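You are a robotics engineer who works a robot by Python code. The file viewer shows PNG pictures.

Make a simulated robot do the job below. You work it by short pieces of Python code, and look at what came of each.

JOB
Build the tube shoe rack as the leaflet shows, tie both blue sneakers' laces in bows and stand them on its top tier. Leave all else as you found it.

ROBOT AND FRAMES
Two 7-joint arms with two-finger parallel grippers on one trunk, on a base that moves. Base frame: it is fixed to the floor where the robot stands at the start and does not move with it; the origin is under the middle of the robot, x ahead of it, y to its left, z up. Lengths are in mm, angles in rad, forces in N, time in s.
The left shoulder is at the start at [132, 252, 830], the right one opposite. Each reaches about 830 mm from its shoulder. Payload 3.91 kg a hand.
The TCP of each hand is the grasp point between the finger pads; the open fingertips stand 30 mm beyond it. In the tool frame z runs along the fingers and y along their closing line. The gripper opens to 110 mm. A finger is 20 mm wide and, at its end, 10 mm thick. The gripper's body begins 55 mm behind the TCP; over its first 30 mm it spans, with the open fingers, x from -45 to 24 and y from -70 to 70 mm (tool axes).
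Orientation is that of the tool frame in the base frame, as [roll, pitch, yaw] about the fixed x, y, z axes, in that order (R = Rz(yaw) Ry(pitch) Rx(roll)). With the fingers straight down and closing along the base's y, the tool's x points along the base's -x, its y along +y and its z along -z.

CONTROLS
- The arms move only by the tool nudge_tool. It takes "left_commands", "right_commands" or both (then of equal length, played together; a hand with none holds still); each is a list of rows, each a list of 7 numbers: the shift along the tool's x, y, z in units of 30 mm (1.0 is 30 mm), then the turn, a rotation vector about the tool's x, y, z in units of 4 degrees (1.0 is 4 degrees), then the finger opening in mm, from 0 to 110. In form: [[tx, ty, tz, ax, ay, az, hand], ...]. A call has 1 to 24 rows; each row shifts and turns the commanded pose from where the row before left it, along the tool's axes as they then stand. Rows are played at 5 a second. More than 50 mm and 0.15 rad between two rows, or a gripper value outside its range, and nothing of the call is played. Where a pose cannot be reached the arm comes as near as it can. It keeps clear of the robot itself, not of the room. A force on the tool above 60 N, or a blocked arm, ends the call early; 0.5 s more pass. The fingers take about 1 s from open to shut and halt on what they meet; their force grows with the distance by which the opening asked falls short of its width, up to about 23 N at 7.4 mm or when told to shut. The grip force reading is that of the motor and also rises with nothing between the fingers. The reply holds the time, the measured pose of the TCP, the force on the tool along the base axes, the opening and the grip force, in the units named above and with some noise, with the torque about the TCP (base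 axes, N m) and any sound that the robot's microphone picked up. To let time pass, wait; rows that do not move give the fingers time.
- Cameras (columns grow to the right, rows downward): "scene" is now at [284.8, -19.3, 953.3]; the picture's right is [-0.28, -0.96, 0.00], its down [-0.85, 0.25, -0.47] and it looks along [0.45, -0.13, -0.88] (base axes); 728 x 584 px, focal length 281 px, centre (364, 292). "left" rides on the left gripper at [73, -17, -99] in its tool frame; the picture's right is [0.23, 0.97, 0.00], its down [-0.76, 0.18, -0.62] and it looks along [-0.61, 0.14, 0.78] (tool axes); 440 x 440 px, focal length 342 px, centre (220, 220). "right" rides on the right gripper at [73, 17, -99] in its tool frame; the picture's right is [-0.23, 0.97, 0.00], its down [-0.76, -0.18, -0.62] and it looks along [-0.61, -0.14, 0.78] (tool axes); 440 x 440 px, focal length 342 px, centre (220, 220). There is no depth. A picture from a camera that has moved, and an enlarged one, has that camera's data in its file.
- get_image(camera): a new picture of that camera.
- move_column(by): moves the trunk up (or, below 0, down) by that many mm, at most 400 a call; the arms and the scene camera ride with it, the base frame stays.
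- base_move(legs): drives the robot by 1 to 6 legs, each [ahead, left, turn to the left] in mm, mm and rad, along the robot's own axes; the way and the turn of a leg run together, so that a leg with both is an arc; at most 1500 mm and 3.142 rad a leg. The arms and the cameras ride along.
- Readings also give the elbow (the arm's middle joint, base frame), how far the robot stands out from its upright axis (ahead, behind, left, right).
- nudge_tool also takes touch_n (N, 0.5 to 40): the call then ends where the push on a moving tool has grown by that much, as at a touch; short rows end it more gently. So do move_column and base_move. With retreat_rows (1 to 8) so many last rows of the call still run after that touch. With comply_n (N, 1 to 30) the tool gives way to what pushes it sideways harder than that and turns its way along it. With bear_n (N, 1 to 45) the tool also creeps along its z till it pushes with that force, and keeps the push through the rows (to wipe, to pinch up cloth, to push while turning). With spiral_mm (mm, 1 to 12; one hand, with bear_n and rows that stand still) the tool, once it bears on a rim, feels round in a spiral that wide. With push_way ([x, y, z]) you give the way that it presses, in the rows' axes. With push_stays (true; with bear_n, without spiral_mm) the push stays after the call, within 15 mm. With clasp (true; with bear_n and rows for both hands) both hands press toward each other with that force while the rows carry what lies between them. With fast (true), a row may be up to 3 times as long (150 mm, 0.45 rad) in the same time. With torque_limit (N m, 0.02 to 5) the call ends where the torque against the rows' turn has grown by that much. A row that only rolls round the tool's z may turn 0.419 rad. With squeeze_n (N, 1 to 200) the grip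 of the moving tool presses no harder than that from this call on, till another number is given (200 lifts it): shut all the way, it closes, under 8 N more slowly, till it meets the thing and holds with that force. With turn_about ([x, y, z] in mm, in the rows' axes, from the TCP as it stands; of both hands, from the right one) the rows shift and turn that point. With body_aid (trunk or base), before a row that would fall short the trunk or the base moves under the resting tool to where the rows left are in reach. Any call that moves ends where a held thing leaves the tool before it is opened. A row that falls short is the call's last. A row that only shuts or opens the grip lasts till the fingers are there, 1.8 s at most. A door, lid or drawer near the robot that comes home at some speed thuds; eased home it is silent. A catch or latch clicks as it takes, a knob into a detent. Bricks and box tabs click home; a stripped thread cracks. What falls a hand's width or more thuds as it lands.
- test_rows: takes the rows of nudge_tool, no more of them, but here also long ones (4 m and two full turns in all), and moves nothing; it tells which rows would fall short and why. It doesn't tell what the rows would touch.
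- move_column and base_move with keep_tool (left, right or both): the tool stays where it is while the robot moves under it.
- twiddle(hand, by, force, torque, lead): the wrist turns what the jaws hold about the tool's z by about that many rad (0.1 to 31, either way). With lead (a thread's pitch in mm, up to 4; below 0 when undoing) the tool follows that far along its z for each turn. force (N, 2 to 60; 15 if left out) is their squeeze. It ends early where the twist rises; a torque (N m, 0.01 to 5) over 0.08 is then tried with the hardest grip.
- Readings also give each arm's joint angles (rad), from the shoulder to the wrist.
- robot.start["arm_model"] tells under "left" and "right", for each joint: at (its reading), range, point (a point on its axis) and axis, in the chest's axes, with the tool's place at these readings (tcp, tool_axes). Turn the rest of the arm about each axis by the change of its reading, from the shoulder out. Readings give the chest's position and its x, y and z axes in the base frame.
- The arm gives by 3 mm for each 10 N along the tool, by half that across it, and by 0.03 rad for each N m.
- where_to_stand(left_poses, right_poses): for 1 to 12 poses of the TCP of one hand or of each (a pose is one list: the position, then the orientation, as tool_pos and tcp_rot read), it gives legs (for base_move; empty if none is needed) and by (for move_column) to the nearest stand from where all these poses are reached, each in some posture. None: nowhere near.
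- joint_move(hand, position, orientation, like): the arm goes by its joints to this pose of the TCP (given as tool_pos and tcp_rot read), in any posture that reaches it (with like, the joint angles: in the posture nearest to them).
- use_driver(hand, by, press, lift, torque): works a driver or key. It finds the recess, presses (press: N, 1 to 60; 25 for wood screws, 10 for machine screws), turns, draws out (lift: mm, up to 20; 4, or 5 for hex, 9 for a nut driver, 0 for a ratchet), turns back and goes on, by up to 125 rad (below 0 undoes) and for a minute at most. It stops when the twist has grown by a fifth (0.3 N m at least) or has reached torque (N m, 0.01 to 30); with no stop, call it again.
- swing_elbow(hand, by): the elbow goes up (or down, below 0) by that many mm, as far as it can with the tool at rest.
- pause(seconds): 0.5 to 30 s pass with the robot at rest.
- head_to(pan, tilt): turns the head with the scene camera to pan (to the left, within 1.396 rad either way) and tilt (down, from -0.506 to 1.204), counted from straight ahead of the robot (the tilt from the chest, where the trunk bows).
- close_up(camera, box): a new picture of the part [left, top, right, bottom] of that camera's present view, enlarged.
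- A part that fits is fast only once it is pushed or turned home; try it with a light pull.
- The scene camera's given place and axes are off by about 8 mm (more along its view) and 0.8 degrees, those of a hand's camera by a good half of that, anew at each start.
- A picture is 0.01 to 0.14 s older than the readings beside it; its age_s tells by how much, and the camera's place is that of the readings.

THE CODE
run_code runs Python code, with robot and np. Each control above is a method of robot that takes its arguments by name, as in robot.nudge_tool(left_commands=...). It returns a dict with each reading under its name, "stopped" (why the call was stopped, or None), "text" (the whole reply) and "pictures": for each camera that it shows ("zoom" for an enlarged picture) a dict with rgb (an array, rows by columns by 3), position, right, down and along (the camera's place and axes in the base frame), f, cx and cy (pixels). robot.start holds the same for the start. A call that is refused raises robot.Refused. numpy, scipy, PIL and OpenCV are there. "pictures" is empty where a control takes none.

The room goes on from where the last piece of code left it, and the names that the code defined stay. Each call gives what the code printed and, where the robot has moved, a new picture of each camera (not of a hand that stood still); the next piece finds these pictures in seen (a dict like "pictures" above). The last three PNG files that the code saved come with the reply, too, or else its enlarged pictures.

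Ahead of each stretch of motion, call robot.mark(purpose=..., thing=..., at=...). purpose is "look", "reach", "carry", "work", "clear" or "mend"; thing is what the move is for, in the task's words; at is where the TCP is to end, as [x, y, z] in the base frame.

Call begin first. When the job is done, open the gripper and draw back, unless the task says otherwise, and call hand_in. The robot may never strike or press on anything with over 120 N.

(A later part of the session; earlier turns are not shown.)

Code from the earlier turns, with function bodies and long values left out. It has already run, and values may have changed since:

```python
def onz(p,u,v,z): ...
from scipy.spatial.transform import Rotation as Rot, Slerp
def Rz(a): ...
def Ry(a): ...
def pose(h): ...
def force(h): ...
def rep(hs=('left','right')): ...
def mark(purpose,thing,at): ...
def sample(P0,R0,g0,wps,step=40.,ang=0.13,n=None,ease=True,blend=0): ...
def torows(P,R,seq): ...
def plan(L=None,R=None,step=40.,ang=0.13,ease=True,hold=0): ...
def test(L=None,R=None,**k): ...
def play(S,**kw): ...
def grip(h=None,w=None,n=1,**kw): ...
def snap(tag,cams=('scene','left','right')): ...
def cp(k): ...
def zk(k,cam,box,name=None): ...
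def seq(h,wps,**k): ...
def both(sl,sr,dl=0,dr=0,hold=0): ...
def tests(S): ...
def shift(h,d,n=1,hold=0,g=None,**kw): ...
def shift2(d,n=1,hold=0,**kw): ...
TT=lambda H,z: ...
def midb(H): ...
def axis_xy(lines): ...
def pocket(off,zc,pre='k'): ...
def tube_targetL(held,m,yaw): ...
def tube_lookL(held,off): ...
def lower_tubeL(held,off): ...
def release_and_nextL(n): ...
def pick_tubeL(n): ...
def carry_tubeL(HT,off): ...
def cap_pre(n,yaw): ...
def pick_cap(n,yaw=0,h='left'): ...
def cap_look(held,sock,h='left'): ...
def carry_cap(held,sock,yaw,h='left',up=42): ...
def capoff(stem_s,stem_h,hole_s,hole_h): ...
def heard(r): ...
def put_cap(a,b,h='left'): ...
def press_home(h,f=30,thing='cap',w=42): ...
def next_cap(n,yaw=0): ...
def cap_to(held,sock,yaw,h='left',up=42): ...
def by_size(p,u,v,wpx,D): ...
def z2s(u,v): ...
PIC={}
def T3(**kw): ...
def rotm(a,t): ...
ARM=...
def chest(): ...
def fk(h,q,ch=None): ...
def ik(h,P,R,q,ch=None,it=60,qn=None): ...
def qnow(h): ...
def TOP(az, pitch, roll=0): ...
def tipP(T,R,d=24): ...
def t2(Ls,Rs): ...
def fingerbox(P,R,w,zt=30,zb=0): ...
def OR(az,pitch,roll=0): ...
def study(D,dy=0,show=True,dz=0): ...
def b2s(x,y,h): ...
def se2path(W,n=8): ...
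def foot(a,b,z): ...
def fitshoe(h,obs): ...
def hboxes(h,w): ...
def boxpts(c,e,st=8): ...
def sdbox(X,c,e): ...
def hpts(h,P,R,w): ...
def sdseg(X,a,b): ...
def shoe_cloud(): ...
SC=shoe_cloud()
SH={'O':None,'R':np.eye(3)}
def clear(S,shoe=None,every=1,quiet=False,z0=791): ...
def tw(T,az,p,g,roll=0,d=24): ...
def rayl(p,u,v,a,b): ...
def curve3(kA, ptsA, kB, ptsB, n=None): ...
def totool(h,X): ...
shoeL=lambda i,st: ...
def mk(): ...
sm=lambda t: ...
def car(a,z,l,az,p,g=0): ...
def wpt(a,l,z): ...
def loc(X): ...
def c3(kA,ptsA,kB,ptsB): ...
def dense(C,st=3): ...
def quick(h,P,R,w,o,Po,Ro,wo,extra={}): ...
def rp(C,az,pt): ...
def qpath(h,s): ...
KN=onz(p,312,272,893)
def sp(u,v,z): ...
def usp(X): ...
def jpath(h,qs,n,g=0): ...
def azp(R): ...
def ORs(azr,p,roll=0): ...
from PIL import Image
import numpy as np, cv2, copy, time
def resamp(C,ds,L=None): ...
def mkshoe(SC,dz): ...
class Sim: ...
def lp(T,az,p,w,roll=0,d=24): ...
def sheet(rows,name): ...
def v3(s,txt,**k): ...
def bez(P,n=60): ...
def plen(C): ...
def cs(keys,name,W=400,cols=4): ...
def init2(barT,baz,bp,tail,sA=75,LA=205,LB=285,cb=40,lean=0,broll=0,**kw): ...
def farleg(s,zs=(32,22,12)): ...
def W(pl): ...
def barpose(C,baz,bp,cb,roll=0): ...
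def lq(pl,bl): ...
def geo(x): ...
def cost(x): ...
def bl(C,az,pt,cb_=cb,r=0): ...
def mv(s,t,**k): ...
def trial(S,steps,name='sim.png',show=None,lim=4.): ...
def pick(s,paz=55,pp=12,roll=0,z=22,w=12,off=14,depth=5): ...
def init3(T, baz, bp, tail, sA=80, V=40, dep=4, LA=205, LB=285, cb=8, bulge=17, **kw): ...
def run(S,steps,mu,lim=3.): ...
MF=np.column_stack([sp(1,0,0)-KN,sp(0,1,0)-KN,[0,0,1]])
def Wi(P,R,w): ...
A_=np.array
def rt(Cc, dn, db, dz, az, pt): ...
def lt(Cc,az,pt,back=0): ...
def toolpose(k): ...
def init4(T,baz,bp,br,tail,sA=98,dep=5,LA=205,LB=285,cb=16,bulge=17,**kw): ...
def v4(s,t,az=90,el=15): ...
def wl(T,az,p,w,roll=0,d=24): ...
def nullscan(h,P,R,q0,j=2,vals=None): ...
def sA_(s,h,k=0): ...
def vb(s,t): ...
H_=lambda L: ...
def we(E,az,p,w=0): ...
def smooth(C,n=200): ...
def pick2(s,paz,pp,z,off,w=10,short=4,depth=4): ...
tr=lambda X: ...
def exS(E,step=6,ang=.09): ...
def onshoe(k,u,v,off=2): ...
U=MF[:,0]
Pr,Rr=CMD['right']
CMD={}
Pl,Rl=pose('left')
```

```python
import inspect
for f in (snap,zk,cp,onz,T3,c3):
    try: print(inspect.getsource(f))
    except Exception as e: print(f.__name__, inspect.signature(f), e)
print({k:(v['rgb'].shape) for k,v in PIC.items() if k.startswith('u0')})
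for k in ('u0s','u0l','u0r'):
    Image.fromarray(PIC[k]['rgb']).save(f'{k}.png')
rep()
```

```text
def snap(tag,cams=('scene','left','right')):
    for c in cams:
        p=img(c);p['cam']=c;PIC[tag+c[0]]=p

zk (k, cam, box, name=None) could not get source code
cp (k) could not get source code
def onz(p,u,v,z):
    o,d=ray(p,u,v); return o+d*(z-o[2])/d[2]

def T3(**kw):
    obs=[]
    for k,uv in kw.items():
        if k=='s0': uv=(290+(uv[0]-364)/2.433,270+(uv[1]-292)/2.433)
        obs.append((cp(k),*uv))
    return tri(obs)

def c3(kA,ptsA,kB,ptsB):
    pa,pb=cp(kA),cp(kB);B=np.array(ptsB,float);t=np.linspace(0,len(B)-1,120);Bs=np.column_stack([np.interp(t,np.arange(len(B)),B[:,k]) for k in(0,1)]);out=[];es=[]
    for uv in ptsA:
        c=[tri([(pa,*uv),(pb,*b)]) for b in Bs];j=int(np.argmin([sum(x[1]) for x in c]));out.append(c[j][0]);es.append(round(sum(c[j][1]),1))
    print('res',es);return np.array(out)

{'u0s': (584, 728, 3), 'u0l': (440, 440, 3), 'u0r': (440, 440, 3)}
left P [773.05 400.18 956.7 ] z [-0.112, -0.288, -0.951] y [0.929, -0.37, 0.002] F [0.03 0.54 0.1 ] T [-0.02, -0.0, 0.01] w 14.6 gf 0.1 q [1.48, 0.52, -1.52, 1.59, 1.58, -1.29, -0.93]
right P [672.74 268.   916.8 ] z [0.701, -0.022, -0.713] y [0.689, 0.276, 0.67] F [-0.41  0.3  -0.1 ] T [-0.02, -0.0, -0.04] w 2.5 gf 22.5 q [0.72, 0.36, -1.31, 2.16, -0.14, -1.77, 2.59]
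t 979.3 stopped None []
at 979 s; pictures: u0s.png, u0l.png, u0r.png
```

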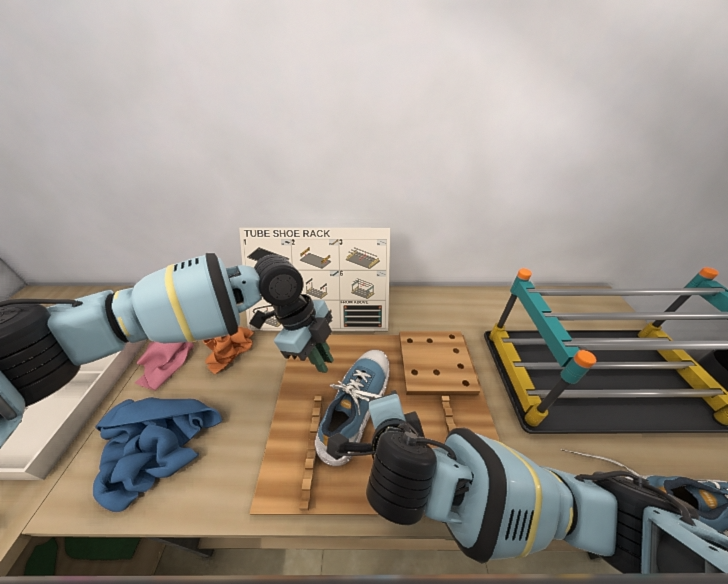

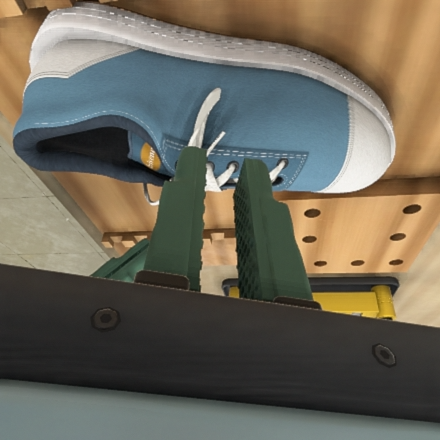

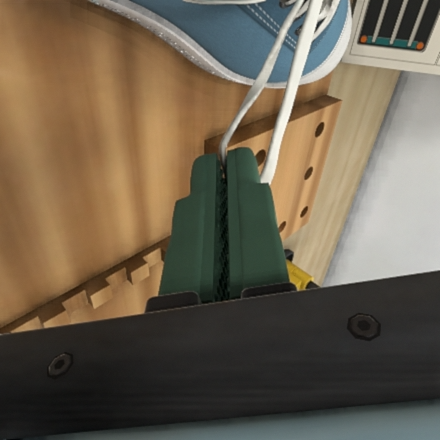

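```python
zk('u0z','scene',[325,355,415,435],'u0z.png')
zk('u0lz','left',[150,70,280,200],'u0lz.png')
zk('u0rz','right',[200,0,360,190],'u0rz.png')
```

```text
at 979 s; pictures: u0z.png, u0lz.png, u0rz.png
```

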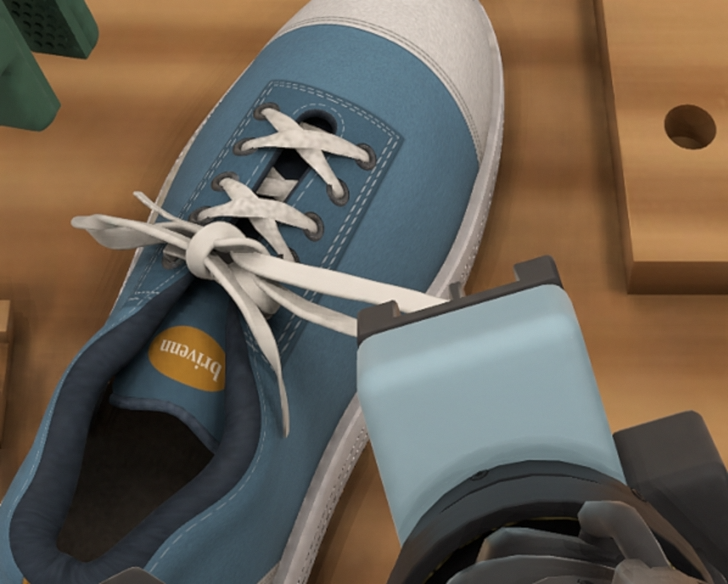

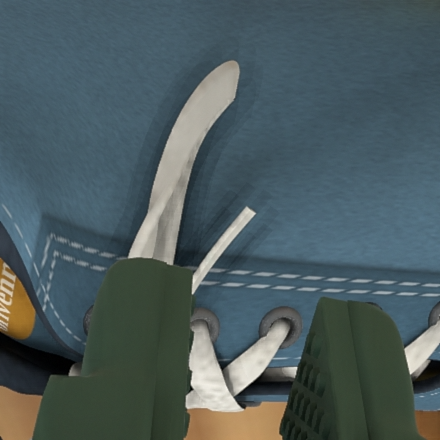

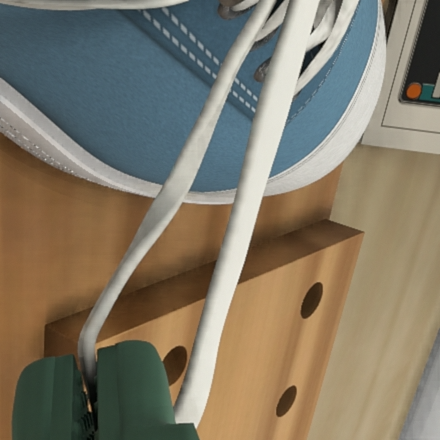

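```python
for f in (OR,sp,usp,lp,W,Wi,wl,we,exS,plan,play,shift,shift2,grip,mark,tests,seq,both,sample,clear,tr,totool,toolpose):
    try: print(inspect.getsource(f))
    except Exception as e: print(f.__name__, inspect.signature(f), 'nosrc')
Xe,e=T3(u0z=(135,193),u0lz=(252,209));print('tail end',Xe,usp(Xe),e)
Xa,e=T3(u0z=(74,222),u0lz=(232,62));print('A apex',Xa,usp(Xa),e)
Xt=c3('u0lz',[(252,209),(225,240),(197,280)],'u0z',[(135,193),(158,212),(185,226),(200,232)]);print([usp(x).round(1) for x in Xt])
Xl=c3('u0lz',[(232,62),(200,120),(172,180),(158,250)],'u0z',[(74,222),(110,222),(150,230),(190,240)]);print([usp(x).round(1) for x in Xl])
print(KN,MF)
```

```text
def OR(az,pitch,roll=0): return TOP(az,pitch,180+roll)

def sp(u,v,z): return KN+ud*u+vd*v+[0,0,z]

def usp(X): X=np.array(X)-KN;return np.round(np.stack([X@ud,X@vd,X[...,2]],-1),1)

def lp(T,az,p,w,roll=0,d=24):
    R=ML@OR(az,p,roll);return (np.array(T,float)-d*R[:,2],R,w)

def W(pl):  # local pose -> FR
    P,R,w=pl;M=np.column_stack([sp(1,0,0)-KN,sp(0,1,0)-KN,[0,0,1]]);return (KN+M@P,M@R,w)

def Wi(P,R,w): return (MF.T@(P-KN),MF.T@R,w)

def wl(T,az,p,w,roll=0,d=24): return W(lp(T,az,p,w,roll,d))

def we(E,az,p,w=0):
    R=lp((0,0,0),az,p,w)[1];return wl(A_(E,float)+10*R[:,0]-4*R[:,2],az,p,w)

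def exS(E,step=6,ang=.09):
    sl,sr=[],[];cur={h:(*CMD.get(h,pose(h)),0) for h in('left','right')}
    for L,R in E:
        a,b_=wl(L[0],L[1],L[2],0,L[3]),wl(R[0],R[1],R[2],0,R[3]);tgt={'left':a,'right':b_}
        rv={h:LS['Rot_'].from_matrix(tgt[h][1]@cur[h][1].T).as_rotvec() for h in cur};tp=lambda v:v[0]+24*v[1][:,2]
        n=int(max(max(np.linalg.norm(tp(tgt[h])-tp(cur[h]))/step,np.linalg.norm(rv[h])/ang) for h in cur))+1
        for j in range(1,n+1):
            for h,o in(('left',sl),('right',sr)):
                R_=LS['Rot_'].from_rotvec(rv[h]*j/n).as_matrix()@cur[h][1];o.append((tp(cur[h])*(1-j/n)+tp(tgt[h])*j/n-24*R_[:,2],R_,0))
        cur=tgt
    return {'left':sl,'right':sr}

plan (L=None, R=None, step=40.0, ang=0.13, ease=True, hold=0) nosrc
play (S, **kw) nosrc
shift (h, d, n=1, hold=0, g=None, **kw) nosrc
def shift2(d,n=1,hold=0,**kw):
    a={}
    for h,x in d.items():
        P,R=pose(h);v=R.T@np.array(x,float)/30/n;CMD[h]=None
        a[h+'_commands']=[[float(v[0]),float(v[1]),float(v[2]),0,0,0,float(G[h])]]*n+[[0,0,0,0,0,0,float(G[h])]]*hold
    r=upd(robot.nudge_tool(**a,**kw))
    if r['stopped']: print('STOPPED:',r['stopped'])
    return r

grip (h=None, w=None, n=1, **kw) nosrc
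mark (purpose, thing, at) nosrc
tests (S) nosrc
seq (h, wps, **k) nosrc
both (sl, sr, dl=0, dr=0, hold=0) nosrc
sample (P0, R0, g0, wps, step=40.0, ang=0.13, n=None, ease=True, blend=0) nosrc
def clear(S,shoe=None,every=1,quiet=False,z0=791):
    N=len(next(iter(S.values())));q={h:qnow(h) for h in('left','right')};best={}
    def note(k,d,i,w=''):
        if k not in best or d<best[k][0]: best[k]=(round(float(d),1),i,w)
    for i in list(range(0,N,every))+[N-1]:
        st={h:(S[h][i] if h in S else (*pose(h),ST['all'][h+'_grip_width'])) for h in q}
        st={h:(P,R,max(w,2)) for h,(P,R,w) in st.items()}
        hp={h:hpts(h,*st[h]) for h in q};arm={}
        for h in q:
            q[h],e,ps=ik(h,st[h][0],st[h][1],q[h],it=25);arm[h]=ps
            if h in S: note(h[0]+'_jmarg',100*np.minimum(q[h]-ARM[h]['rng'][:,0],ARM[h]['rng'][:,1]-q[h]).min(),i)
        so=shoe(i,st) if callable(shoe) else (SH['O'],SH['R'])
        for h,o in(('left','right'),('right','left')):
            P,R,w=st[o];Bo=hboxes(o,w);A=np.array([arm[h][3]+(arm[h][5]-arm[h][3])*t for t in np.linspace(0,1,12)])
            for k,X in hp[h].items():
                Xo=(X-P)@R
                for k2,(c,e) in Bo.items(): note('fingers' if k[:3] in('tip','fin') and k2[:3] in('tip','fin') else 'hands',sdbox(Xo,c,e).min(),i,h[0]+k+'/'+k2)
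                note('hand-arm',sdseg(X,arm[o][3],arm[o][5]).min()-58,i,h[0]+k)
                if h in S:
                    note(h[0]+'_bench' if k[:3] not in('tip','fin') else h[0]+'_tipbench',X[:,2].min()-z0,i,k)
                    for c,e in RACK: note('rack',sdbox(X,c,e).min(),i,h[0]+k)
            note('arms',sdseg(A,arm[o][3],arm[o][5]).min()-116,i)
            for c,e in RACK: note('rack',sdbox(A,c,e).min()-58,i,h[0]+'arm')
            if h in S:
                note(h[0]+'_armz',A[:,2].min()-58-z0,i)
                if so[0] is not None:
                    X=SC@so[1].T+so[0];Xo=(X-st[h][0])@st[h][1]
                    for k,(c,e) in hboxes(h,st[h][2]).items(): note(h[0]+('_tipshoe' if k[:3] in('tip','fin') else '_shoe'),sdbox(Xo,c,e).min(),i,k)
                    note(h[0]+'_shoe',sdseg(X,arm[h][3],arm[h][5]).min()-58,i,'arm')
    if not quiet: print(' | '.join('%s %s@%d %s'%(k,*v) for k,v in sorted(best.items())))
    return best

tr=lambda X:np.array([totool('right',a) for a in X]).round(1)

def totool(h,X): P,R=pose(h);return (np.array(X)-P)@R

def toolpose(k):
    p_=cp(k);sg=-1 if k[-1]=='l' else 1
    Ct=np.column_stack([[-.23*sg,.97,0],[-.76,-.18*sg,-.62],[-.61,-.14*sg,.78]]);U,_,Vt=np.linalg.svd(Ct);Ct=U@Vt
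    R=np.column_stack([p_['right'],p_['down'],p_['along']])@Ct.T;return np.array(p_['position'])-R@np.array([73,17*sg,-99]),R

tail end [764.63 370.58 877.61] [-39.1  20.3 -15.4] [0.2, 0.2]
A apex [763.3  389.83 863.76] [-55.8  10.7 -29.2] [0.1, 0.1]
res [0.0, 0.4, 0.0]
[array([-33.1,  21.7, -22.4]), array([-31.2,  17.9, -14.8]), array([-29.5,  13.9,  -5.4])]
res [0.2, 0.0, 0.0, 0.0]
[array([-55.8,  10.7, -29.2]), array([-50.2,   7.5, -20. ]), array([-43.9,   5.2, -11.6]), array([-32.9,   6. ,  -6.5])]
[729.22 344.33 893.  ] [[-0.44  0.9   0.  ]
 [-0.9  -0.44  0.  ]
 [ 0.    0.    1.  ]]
at 979 s; pictures: none, as the robot has not moved
```

```python
CMD={}
PRr,RRr=pose('right');Pl_,Rl_,_=Wi(PRr,RRr,0);Tn=Pl_+24*Rl_[:,2];print('T',Tn.round(1),'x',Rl_[:,0].round(2),'y',Rl_[:,1].round(2),'z',Rl_[:,2].round(2))
print('exit',(Tn+10*Rl_[:,0]).round(1))
print('knot',usp(onz(cp('u0z'),212,248,896)),usp(onz(cp('u0z'),240,262,892)))
for az,p,ro in((45,42,52),(78,38,18),(90,38,10),(85,46,45)):
    R=lp((0,0,0),az,p,0,ro)[1];print(az,p,ro,R.T.round(2).tolist())
# shoe cloud check
print(SH['O'],SH['R'].round(2),SC.shape)
Xs=usp(SC@SH['R'].T+SH['O'])
for v0 in(0,15,30,45):
    m=Xs[abs(Xs[:,1]-v0)<6];print(v0,m[np.argsort(m[:,0])][:, [0,2]].round().astype(int).tolist()[::2])
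zk('lf','scene',[235,222,395,340],'lf.png')
```

```text
T [86.5 -1.9  6.7] x [-0.78 -0.58 -0.21] y [-0.55  0.5   0.67] z [-0.29  0.64 -0.71]
exit [78.6 -7.8  4.6]
knot [-4.3  5.9  3. ] [ 3.7  7.5 -1. ]
45 42 52 [[-0.27, -0.85, -0.46], [-0.81, -0.06, 0.59], [-0.53, 0.53, -0.67]]
78 38 18 [[0.51, -0.42, -0.75], [-0.38, -0.89, 0.24], [-0.77, 0.16, -0.62]]
90 38 10 [[0.61, -0.17, -0.78], [-0.11, -0.98, 0.14], [-0.79, 0.0, -0.62]]
85 46 45 [[0.45, -0.75, -0.49], [-0.57, -0.66, 0.49], [-0.69, 0.06, -0.72]]
[729.22 344.33 889.  ] [[ 0.9   0.44  0.  ]
 [-0.44  0.9  -0.  ]
 [-0.    0.    1.  ]] (2146, 3)
0 [[-50, -99], [-50, -79], [-50, -79], [-50, -89], [-50, -89], [-46, -64], [-42, -50], [-42, -51], [-38, -38], [-33, -28], [-33, -27], [-29, -18], [-25, -10], [-25, -10], [-21, -4], [-17, -4], [-17, -3], [-12, -2], [-8, -4], [-8, -3], [-4, -2], [0, -4], [0, -2], [4, -2], [8, -2], [8, -3], [12, -3], [17, -2], [17, -3], [21, -4], [25, -10], [25, -10], [29, -18], [33, -27], [33, -28], [38, -38], [42, -51], [42, -50], [46, -64], [50, -79], [50, -79], [50, -89], [50, -79], [50, -99]]
15 [[-50, -99], [-50, -79], [-50, -99], [-50, -89], [-50, -79], [-46, -65], [-42, -52], [-42, -51], [-38, -40], [-34, -29], [-34, -28], [-29, -20], [-25, -12], [-25, -11], [-21, -8], [-17, -5], [-17, -7], [-13, -6], [-8, -5], [-8, -7], [-4, -6], [0, -5], [0, -6], [4, -6], [8, -6], [8, -7], [13, -7], [17, -6], [17, -7], [21, -8], [25, -11], [25, -13], [29, -20], [34, -28], [34, -29], [38, -40], [42, -51], [42, -52], [46, -65], [50, -99], [50, -79], [50, -89], [50, -79], [50, -99]]
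30 [[-51, -99], [-51, -79], [-51, -99], [-51, -89], [-51, -79], [-46, -65], [-42, -52], [-42, -52], [-38, -40], [-34, -30], [-34, -30], [-30, -21], [-25, -14], [-25, -14], [-21, -12], [-17, -12], [-17, -10], [-13, -10], [-8, -10], [-8, -9], [-4, -10], [0, -9], [0, -10], [4, -10], [8, -9], [8, -12], [13, -12], [17, -10], [17, -12], [21, -12], [25, -14], [25, -15], [30, -21], [34, -30], [34, -30], [38, -40], [42, -52], [42, -52], [46, -65], [51, -99], [51, -79], [51, -89], [51, -79], [51, -99]]
45 [[-51, -79], [-51, -99], [-51, -89], [-47, -65], [-43, -53], [-38, -42], [-34, -31], [-30, -23], [-26, -17], [-21, -15], [-17, -15], [-13, -15], [-8, -14], [-4, -15], [0, -14], [4, -15], [8, -15], [13, -14], [17, -14], [21, -14], [26, -17], [30, -23], [34, -31], [38, -41], [43, -53], [47, -65], [51, -89], [51, -79], [51, -89]]
at 979 s; pictures: lf.png
```

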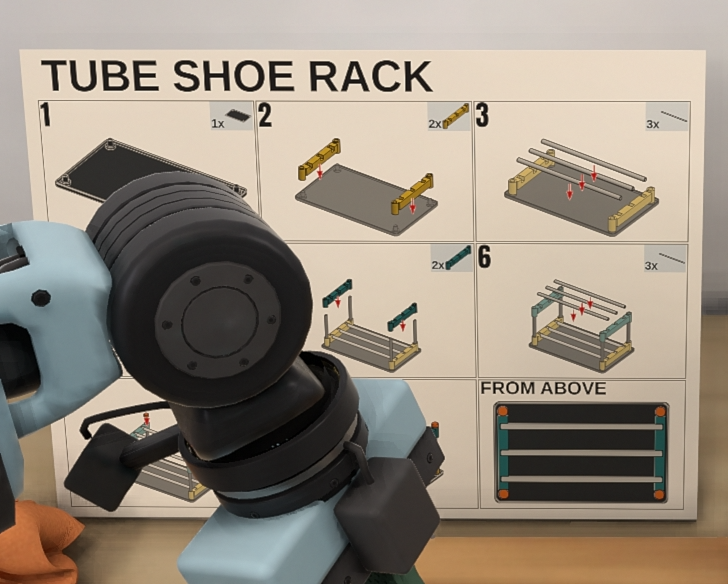

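```python
zk('u1z','scene',[300,335,420,475],'u1z.png')
zk('u1lz','left',[0,0,420,220],'u1lz.png')
zk('u1rz','right',[100,0,380,160],'u1rz.png')
for k in('u1z','u1lz','u1rz'): print(k,PIC[k]['rgb'].shape,np.round(cp(k)['position']),usp(cp(k)['position']))
```

```text
u1z (584, 728, 3) [ 433.  313. 1431.] [ 158.  -252.1  537.9]
u1lz (440, 440, 3) [ 794.  504. 1030.] [-171.4  -11.7  137.1]
u1rz (440, 440, 3) [599. 343. 980.] [  58.3 -116.1   87.5]
at 979 s; pictures: u1z.png, u1lz.png, u1rz.png
```

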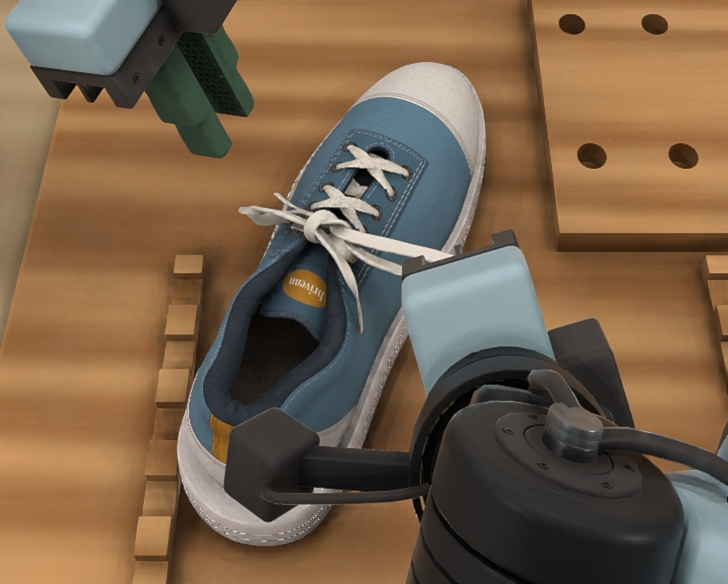

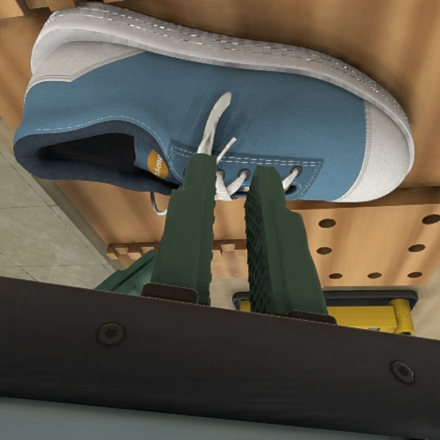

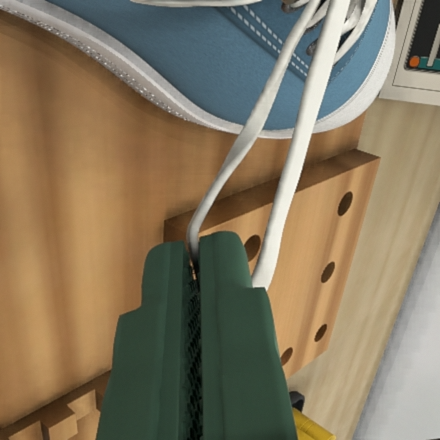

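```python
def ol(k,pts,z): return np.array([usp(onz(cp(k),*p,z))[:2] for p in pts])
print('L bottom',ol('u1lz',[(75,3),(125,10),(175,22),(225,34),(275,43),(325,58),(370,85),(400,115)],793).tolist())
print('L top',ol('u1lz',[(130,50),(160,54),(200,61),(250,68),(300,75),(340,88),(365,100)],820).tolist())
print('R bottom',ol('u1rz',[(0,18),(50,40),(100,68),(150,100),(200,125),(250,136),(300,135)],793).tolist())
print('R top',ol('u1rz',[(60,18),(110,48),(160,80),(200,107),(240,124)],820).tolist())
print('R bottom s',ol('u1z',[(372,420),(395,355),(410,328),(470,225),(483,180)],793).tolist())
print('R top s',ol('u1z',[(355,410),(380,350),(400,310),(450,235),(470,190)],820).tolist())
print('L top s',ol('u1z',[(190,410),(205,360),(232,305),(285,205),(310,165),(345,112)],820).tolist())
print('toe',ol('u1z',[(432,62)],835).tolist(),'heel',ol('u1z',[(255,546)],793).tolist())
```

```text
L bottom [[-35.8, -89.7], [-41.8, -59.1], [-44.7, -27.5], [-47.8, 5.2], [-52.8, 38.3], [-54.2, 74.2], [-46.6, 114.4], [-32.0, 150.9]]
L top [[-33.7, -49.5], [-37.2, -31.5], [-40.9, -6.9], [-46.7, 23.9], [-52.5, 55.3], [-52.7, 83.4], [-50.2, 103.5]]
R bottom [[44.5, -11.8], [43.7, 7.8], [44.8, 32.0], [47.5, 62.4], [48.1, 99.1], [42.3, 141.2], [28.9, 189.0]]
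R top [[39.0, -8.6], [39.8, 12.3], [41.3, 38.3], [43.3, 64.3], [41.9, 93.6]]
R bottom s [[41.6, -29.5], [37.8, 6.2], [38.9, 23.2], [44.8, 94.6], [40.4, 125.6]]
R top s [[36.7, -38.3], [34.8, -5.8], [35.0, 18.1], [41.8, 69.4], [41.1, 100.3]]
L top s [[-37.8, -74.5], [-44.5, -50.0], [-47.2, -18.8], [-50.8, 45.2], [-50.3, 74.3], [-48.7, 116.2]]
toe [[-11.7, 163.3]] heel [[16.5, -106.4]]
at 979 s; pictures: none, as the robot has not moved
```

```python
CMD={}
def Rdown(yaw,tilt=0): return Rz(np.radians(yaw))@Ry(-np.radians(tilt))@np.array([[-1,0,0],[0,1,0],[0,0,-1.]])
print(Rdown(0,10).round(2))
Pg=sp(-4.5,30,0);Pg[2]=845;Rg=Rdown(-23);print(Pg)
P0,R0=pose('right');Pl,Rl=pose('left')
r1=(P0-4*R0[:,2]+MF@A_([-7,0,0]),R0,16)
r2=(P0-50*R0[:,2]+MF@A_([-12,0,8]),R0,30)
r3=(Pg+[0,0,112],Rg,110)
sr=seq('right',[r1],step=4)
S=plan(R=[r1,r2,r3],L=[(Pl+[-25,135,60],Rl,15)],step=22,ang=.12)
print(len(S['right']));tests(S);clear(S)
print(chest() if callable(chest) else chest)
q=qnow('right')
for nm,P,R in(('pre',Pg+[0,0,112],Rg),('grasp',Pg,Rg),('up',Pg+[0,-60,290],Rg),('over',A_([848,-200,1110]),Rdown(0)),('place',A_([848,-200,1067]),Rdown(0)),('over2',A_([848,-350,1110]),Rdown(0)),('place2',A_([848,-350,1067]),Rdown(0))):
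    q,e,ps=ik('right',P,R,q,it=80);print(nm,q.round(2),np.round(e,2),ps[3].round(),ps[5].round())
print(ARM['right']['rng'].round(2).tolist())
```

```text
[[-1.  0.  0.]
 [ 0.  1.  0.]
 [-0.  0. -1.]]
[758.15 335.23 845.  ]
16
every row is in reach
arms 143.9@15  | fingers 106.0@14 ltipa/fina | hand-arm 119.7@15 ldark | hands 93.0@0 rcam/body | l_armz 290.6@0  | l_bench 212.3@0 body | l_jmarg 60.6@15  | l_shoe 136.8@0 body | l_tipbench 136.2@0 tipb | l_tipshoe 55.2@0 tipb | r_armz 128.0@2  | r_bench 119.8@0 body | r_jmarg 4.8@2  | r_shoe 80.3@0 cam | r_tipbench 96.7@0 tipb | r_tipshoe 44.3@11 tipa | rack 62.5@11 rarm
(array([ 308.23,  315.24, 1253.4 ]), array([[ 0.98, -0.  ,  0.18],
       [ 0.  ,  1.  ,  0.  ],
       [-0.18, -0.  ,  0.98]]))
pre [ 1.29  0.11 -1.27  1.45  1.08 -1.74  1.24] 0.0 [ 632.   56. 1110.] [ 758.  335. 1147.]
grasp [ 1.15  0.08 -1.37  1.26  0.96 -1.52  1.15] 0.47 [ 608.   67. 1068.] [ 758.  335. 1035.]
up [ 1.55  0.23 -1.09  1.62  1.38 -2.01  1.31] 0.68 [ 655.   13. 1200.] [ 758.  275. 1325.]
over [ 1.54  0.91 -0.99  1.04  1.24 -1.86  0.04] 0.02 [ 550. -185. 1221.] [ 848. -200. 1300.]
place [ 1.46  0.92 -0.99  1.06  1.25 -1.78  0.05] 0.02 [ 544. -187. 1203.] [ 848. -200. 1257.]
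over2 [ 1.69  0.8  -0.75  0.38  0.77 -1.8  -0.55] 36.32 [ 575. -162. 1258.] [ 827. -333. 1308.]
place2 [ 1.57  0.77 -0.47  0.38  0.57 -1.75 -0.59] 32.82 [ 578. -158. 1231.] [ 829. -334. 1264.]
[[-1.15, 2.97], [-0.4, 2.57], [-2.57, 2.57], [0.03, 2.51], [-2.86, 2.86], [-2.01, 2.01], [-3.0, 3.0]]
at 979 s; pictures: scene
```

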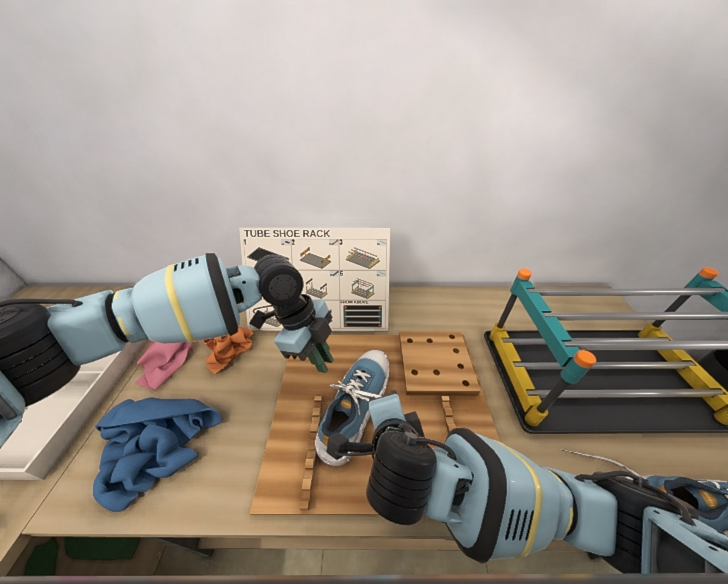

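```python
def Rdown(yaw,tilt=0): return Rz(yaw)@Ry(-tilt)@np.array([[-1,0,0],[0,1,0],[0,0,-1.]])
print(Rdown(-23,10).round(2))
Rg=Rdown(-23)
r1=(P0-3*R0[:,2]+MF@A_([-7,0,0]),R0,16)
r2=(P0-48*R0[:,2]+MF@A_([-14,0,10]),Rot.from_matrix(R0).as_matrix(),30)
r3=(Pg+[0,0,108],Rg,110)
s1=seq('right',[r1],step=3)
s2=sample(r1[0],r1[1],16,[r2,r3],step=22,ang=.11)
sr=s1+[s1[-1]]+s2
sl=seq('left',[(Pl+[-25,135,60],Rl,15)],step=18)
S=both(sl,sr,dl=2)
print(len(S['right']));tests(S);clear(S)
print([ (usp(P+24*R[:,2]).round().tolist(),round(w)) for P,R,w in S['right']])
```

```text
[[-0.91  0.39  0.16]
 [ 0.38  0.92 -0.07]
 [-0.17  0.   -0.98]]
19
every row is in reach
arms 144.8@18  | fingers 109.3@18 ltipa/fina | hand-arm 118.5@18 ldark | hands 91.7@1 rcam/body | l_armz 288.4@0  | l_bench 210.1@0 body | l_jmarg 60.6@11  | l_shoe 133.7@0 body | l_tipbench 134.0@0 tipb | l_tipshoe 51.1@1 tipb | r_armz 128.5@6  | r_bench 113.3@0 body | r_jmarg 4.9@7  | r_shoe 73.3@0 cam | r_tipbench 92.4@3 tipb | r_tipshoe 43.5@3 tipa | rack 78.0@15 rarm
[([85.0, -2.0, 7.0], 3), ([83.0, -3.0, 8.0], 8), ([81.0, -4.0, 8.0], 14), ([80.0, -4.0, 9.0], 16), ([80.0, -4.0, 9.0], 16), ([82.0, -11.0, 19.0], 19), ([84.0, -23.0, 37.0], 25), ([84.0, -31.0, 50.0], 32), ([75.0, -26.0, 49.0], 39), ([66.0, -20.0, 47.0], 47), ([57.0, -14.0, 45.0], 54), ([48.0, -8.0, 44.0], 62), ([40.0, -2.0, 42.0], 69), ([31.0, 4.0, 41.0], 77), ([23.0, 9.0, 39.0], 84), ([15.0, 15.0, 38.0], 92), ([7.0, 21.0, 37.0], 99), ([-1.0, 27.0, 36.0], 107), ([-4.0, 30.0, 36.0], 110)]
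at 979 s; pictures: scene
```

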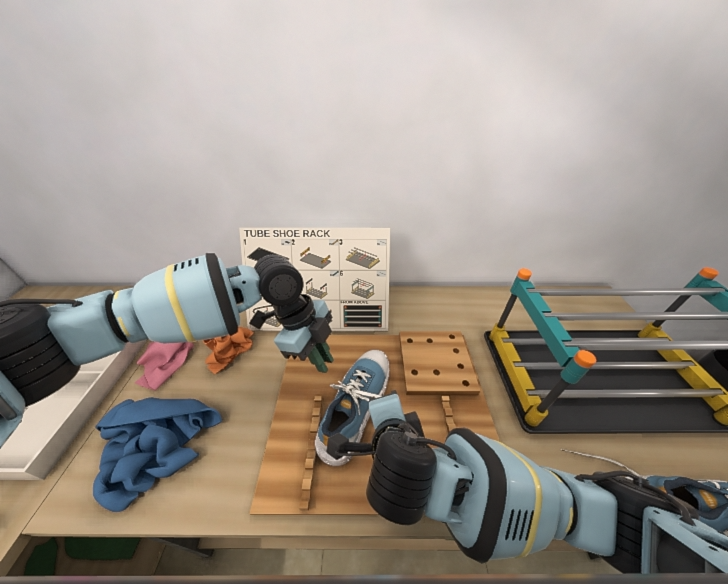

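```python
r1=(P0-2*R0[:,2]+MF@A_([-10,0,0]),R0,16)
r2=(P0-46*R0[:,2]+MF@A_([-24,4,12]),R0,30)
s1=seq('right',[r1],step=4);s2=sample(r1[0],r1[1],16,[r2],step=12,ang=.11)
sr=s1+[s1[-1]]+s2
sl=seq('left',[(Pl+[-25,135,60],Rl,15)],step=20)
S=both(sl,sr,dl=0)
mark('clear','left sneaker lace loop',r2[0])
r=play(S);rep()
snap('u2');zk('u2z','scene',[315,345,425,455],'u2z.png')
```

```text
left P [ 748.8   534.83 1018.7 ] z [-0.116, -0.288, -0.95] y [0.929, -0.37, -0.001] F [-1.18  0.54 -0.9 ] T [-0.04, -0.01, -0.02] w 14.6 gf 0.1 q [1.54, 0.9, -1.45, 1.8, 1.72, -1.41, -1.08]
right P [652.88 289.91 962.6 ] z [0.699, -0.02, -0.715] y [0.69, 0.278, 0.668] F [-0.89 -0.03 -0.2 ] T [-0.0, 0.02, 0.01] w 29.4 gf 0.1 q [0.72, 0.24, -1.26, 2.24, -0.17, -1.95, 2.5]
t 982.4 stopped None []
at 982 s; pictures: scene, right, left, u2z.png
```

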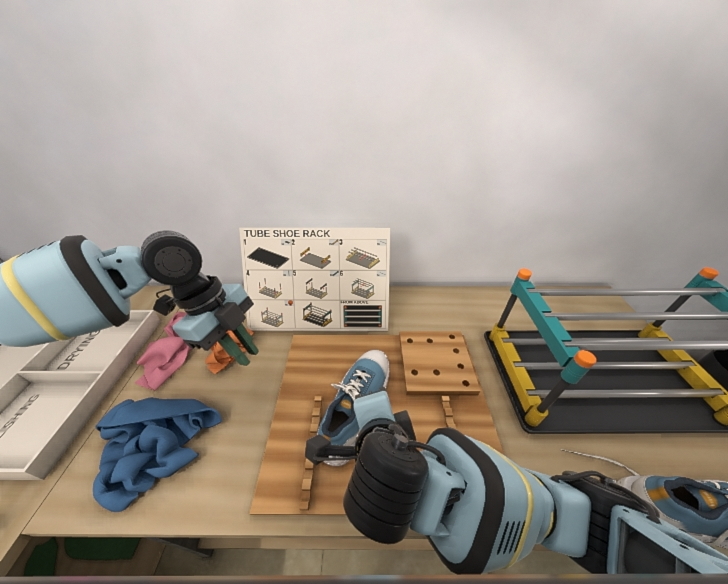

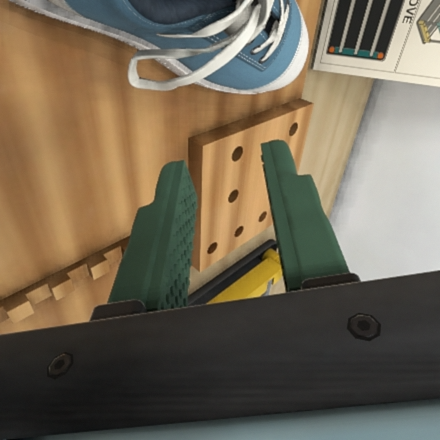

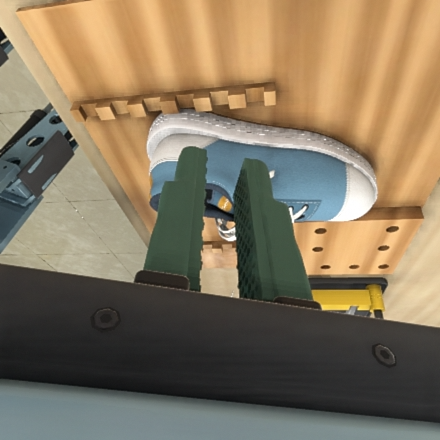

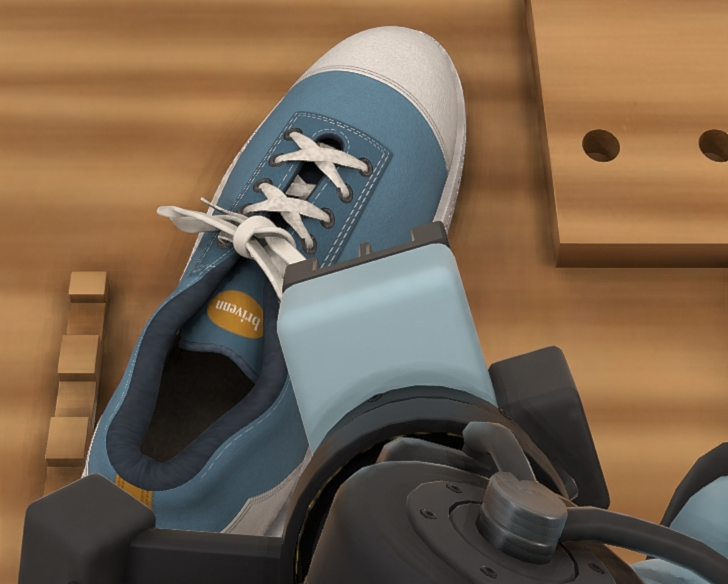

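```python
S=plan(R=[(Pg+[0,0,100],Rg,110)],step=22,ang=.12)
clear(S)
mark('reach','left blue sneaker',Pg)
r=play(S);rep()
snap('u3');zk('u3rz','right',[60,0,400,300],'u3rz.png')
```

```text
arms 146.9@10  | fingers 108.9@10 ltipa/fina | hand-arm 115.6@10 ldark | hands 101.8@10 ltipa/body | r_armz 125.2@0  | r_bench 160.4@0 body | r_jmarg 7.8@0  | r_shoe 109.1@9 body | r_tipbench 117.5@5 tipb | r_tipshoe 40.2@7 tipa | rack 87.3@7 rarm
left P [ 748.72  534.65 1018.5 ] z [-0.117, -0.288, -0.95] y [0.929, -0.371, -0.002] F [-0.28  0.35 -0.4 ] T [0.0, 0.0, -0.02] w 14.6 gf 0.1 q [1.54, 0.9, -1.45, 1.8, 1.72, -1.41, -1.08]
right P [757.37 334.97 945.3 ] z [-0.003, 0.002, -1.0] y [0.39, 0.921, 0.001] F [-0.09  0.04 -0.1 ] T [0.03, -0.0, -0.03] w 110.1 gf 0.0 q [1.16, 0.06, -1.12, 1.44, 0.91, -1.83, 1.55]
t 985.1 stopped None []
at 985 s; pictures: scene, right, u3rz.png
```

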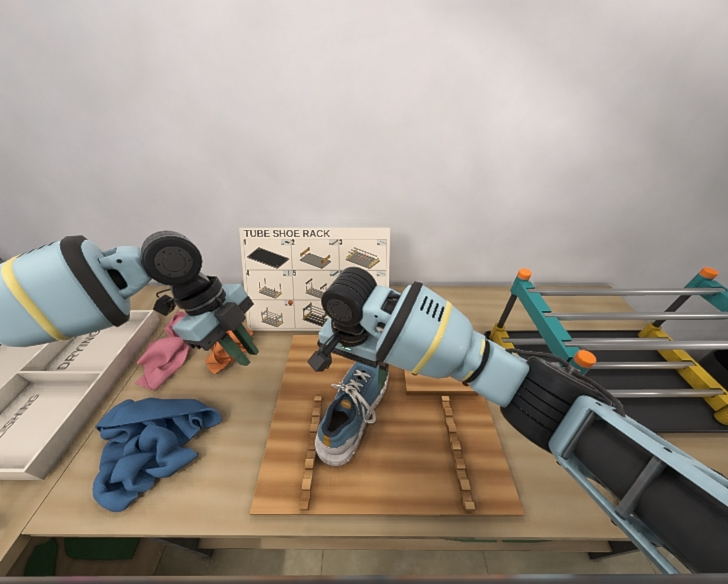

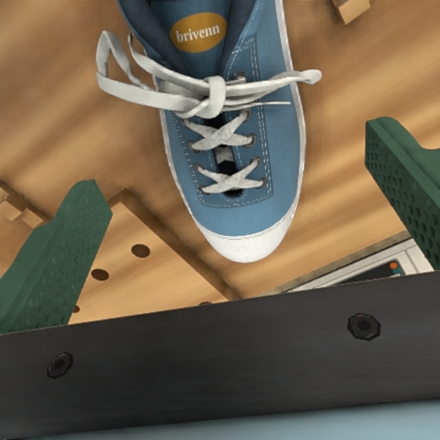

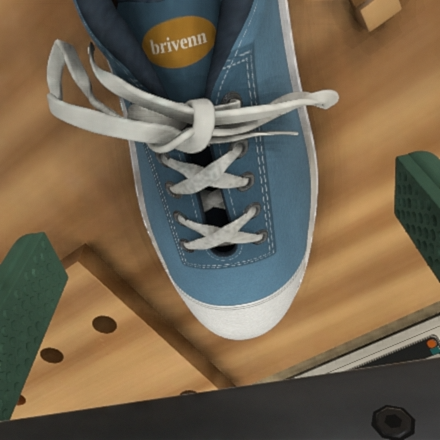

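```python
for pts in([(297,60),(306,105),(313,150),(316,200)],[(118,105),(128,150),(140,205),(160,255)]):
    print([totool('right',onz(cp('u3rz'),*p,816))[:2].round(1).tolist() for p in pts])
print('knot',totool('right',onz(cp('u3rz'),201,125,897)).round(1),'Aloop',totool('right',onz(cp('u3rz'),337,97,864)).round(1),'toe',totool('right',onz(cp('u3rz'),240,339,835)).round(1))
X,e=T3(u3rz=(201,122),u2z=(250,232));print(X,usp(X),e)
X,e=T3(u3rz=(337,97),u2z=(159,210));print(X,totool('right',X),e)
```

```text
[[16.7, 43.0], [-4.5, 45.2], [-28.2, 46.7], [-57.8, 45.9]]
[[16.5, -45.0], [-6.3, -47.8], [-38.4, -52.0], [-74.1, -50.9]]
knot [24.1  0.2 48.4] Aloop [11.9 50.4 81.4] toe [-138.1  -13.6  109.9]
[732.76 346.47 903.63] [-3.5  2.2 10.6] [0.1, 0.1]
[765.43 386.73 864.47] [12.49 50.76 80.9 ] [0.6, 0.6]
at 985 s; pictures: none, as the robot has not moved
```

```python
P0,R0=pose('right')
Pg=P0+R0@A_([-2,-1,0]);Pg[2]=848
S=plan(R=[(Pg,Rg,110)],step=20,hold=1)
r=play(S);rep()
f0=force('right');print(f0)
r=grip('right',0);rep()
snap('u4',('scene','right'))
```

```text
left P [ 748.76  534.74 1018.8 ] z [-0.116, -0.288, -0.95] y [0.929, -0.37, -0.001] F [-0.27  0.13 -0.2 ] T [-0.01, -0.02, -0.02] w 14.6 gf 0.1 q [1.54, 0.9, -1.45, 1.8, 1.72, -1.41, -1.08]
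right P [758.87 332.74 848.3 ] z [-0.002, 0.004, -1.0] y [0.39, 0.921, 0.003] F [-0.47 -0.55 -0.8 ] T [0.03, -0.01, -0.01] w 110.1 gf 0.1 q [1.04, 0.05, -1.18, 1.28, 0.8, -1.63, 1.46]
t 986.6 stopped None []
[-0.47 -0.55 -0.8 ]
left P [ 749.2   534.98 1018.3 ] z [-0.116, -0.288, -0.95] y [0.929, -0.37, -0.001] F [-0.3  -0.41  0.4 ] T [0.01, 0.0, 0.0] w 14.6 gf 0.1 q [1.54, 0.9, -1.45, 1.79, 1.72, -1.41, -1.08]
right P [758.52 333.89 849.7 ] z [0.001, 0.006, -1.0] y [0.39, 0.921, 0.006] F [-0.8   1.36  4.5 ] T [-0.05, 0.01, 0.0] w 90.0 gf 22.6 q [1.04, 0.05, -1.18, 1.29, 0.8, -1.63, 1.46]
t 988.2 stopped None []
at 988 s; pictures: scene, right
```

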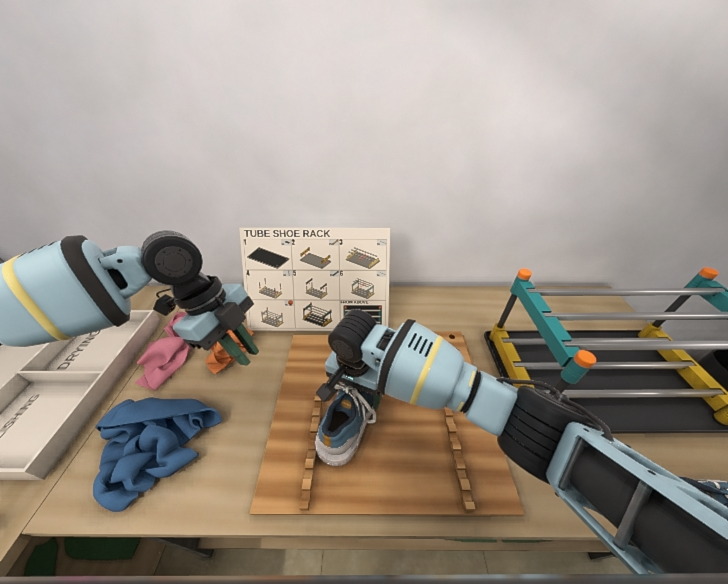

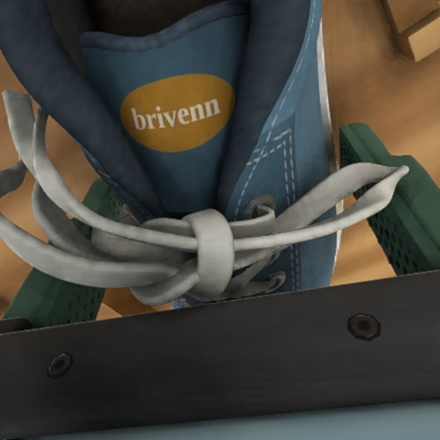

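```python
mark('carry','left blue sneaker',[848,-200,1070])
S=plan(R=[(Pg+[0,0,30],Rg,0)],step=8,hold=2)
r=play(S);rep()
snap('u5',('scene','right','left'))
zk('u5z','scene',[300,370,400,480],'u5z.png');zk('u5lz','left',[110,80,400,260],'u5lz.png')
```

```text
left P [ 749.25  534.85 1018.5 ] z [-0.116, -0.288, -0.95] y [0.929, -0.37, -0.001] F [0.57 0.29 0.6 ] T [-0.0, 0.02, 0.01] w 14.6 gf 0.1 q [1.54, 0.9, -1.45, 1.79, 1.72, -1.41, -1.08]
right P [758.79 333.76 879.2 ] z [0.0, -0.002, -1.0] y [0.39, 0.921, -0.002] F [-0.91 -1.01  2.7 ] T [0.04, -0.01, 0.01] w 67.0 gf 22.8 q [1.08, 0.06, -1.18, 1.34, 0.84, -1.69, 1.5]
t 989.8 stopped None []
at 991 s; pictures: scene, right, u5z.png, u5lz.png
```

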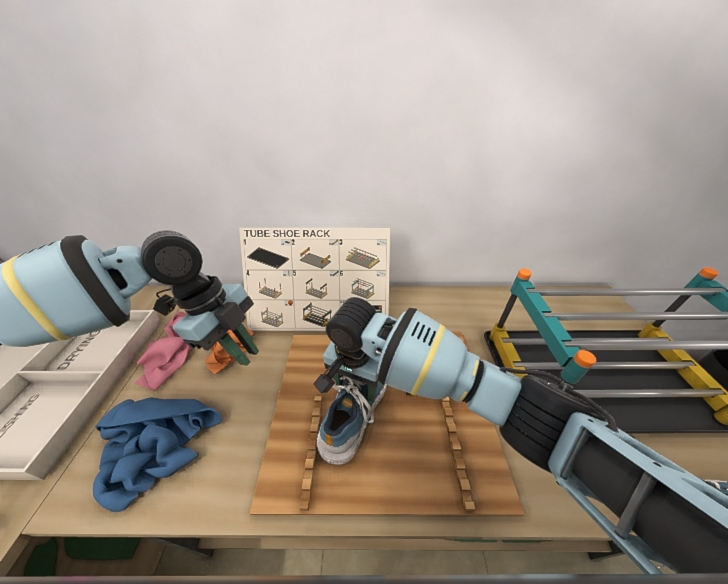

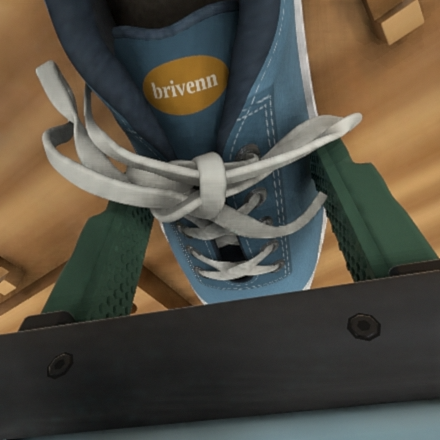

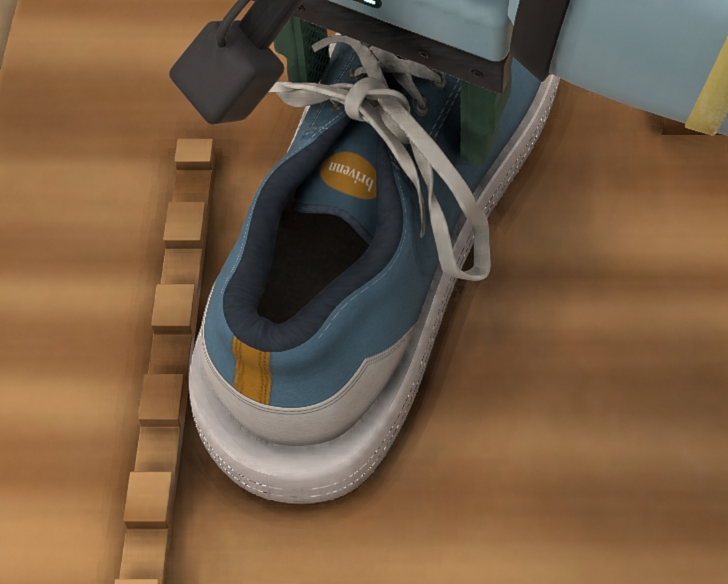

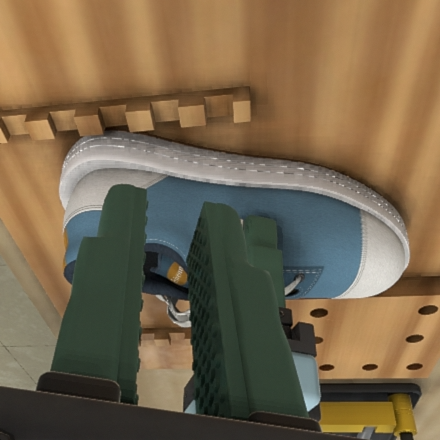

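```python
zk('u5rz','right',[100,100,380,310],'u5rz.png')
for nm,a,b in(('cross1',(207,172),(278,203)),('cross2',(218,231),(318,152)),('knot top',(201,122),(250,232)),('toecap seam',(232,311),(385,88))):
    X,e=T3(u3rz=a,u2z=b);print(nm,usp(X),round(X[2]-791,1),e,totool('right',X)[:2].round(1))
print(hboxes('right',110))
print(pose('right')[0],usp(pose('right')[0]))
```

```text
cross1 [-1.8 22.1  2.7] 104.7 [0.0, 0.0] [ 9.2 -1.2]
cross2 [-0.9 54.8 -8.9] 93.1 [1.1, 1.1] [-23.4  -3.9]
knot top [-3.5  2.2 10.6] 112.6 [0.1, 0.1] [28.9  1.5]
toecap seam [  3.  114.1 -30.7] 71.3 [3.3, 3.3] [-82.4 -10.9]
{'tipa': (array([ 0., 60., 15.]), array([10.,  5., 15.])), 'fina': (array([  0. ,  62.5, -27.5]), array([10. ,  7.5, 27.5])), 'tipb': (array([  0., -60.,  15.]), array([10.,  5., 15.])), 'finb': (array([  0. , -62.5, -27.5]), array([10. ,  7.5, 27.5])), 'body': (array([  0.,   0., -80.]), array([25., 70., 25.])), 'dark': (array([-35.,   0., -96.]), array([12., 22., 34.])), 'flange': (array([   0.,    0., -132.]), array([40., 40., 28.])), 'cam': (array([  80.,   19., -108.]), array([25., 25., 25.])), 'brk': (array([  52.,   10., -125.]), array([16., 16., 20.]))}
[758.79 333.76 879.2 ] [ -3.5  31.2 -13.8]
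at 991 s; pictures: u5rz.png
```

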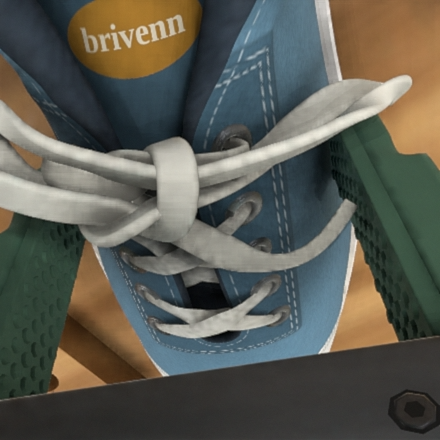

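```python
CMD={}
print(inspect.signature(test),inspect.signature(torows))
def gpose(Otip,yaw,tilt,w):
    R=Rdown(yaw,tilt);return (A_(Otip,float)-30*R[:,2],R,w)
P0,R0=pose('right')
tipg=P0+R0@A_([-3,0,0]);tipg[2]=791+15
for tl in(-14,-10):
    g=gpose(tipg,-23,tl,110);print(tl,usp(g[0]))
    wps=[g,gpose(tipg+[10,-10,120],-20,tl,0),gpose([830,150,1065],-8,tl,0),gpose([853,0,1072],0,tl,0),gpose([853,-200,1066],0,tl,0),gpose([853,-200,1028],0,tl,0)]
    S=plan(R=wps,step=45,ang=.13);print(len(S['right']));tests(S)
    q=qnow('right')
    for P,R,w in wps:
        q,e,ps=ik('right',P,R,q,it=80);print(q.round(2),np.round(e,2),ps[3].round(),ps[5].round())
```

```text
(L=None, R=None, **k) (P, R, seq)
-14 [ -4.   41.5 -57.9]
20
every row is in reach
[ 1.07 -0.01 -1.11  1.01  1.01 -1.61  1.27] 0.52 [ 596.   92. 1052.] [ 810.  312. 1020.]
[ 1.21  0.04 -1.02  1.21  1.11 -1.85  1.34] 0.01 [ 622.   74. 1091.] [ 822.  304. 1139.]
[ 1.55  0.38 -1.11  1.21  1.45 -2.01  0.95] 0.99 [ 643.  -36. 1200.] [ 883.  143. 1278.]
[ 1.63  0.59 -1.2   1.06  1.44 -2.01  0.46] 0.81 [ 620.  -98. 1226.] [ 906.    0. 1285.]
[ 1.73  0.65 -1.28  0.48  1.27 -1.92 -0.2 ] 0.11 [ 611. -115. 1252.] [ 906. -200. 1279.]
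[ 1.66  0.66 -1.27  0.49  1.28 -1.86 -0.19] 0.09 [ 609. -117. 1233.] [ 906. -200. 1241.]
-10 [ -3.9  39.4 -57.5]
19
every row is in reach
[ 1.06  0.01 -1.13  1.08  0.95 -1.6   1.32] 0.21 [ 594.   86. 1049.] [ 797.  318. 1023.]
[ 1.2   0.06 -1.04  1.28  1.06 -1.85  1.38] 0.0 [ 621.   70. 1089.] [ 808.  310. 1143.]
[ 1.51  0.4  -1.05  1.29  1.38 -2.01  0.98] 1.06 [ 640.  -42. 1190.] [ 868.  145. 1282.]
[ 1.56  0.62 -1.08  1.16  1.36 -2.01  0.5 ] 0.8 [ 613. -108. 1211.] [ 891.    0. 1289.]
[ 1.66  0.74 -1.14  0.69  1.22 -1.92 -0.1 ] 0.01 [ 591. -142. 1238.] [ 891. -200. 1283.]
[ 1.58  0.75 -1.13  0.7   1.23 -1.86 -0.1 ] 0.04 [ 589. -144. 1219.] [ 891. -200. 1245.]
at 991 s; pictures: scene
```

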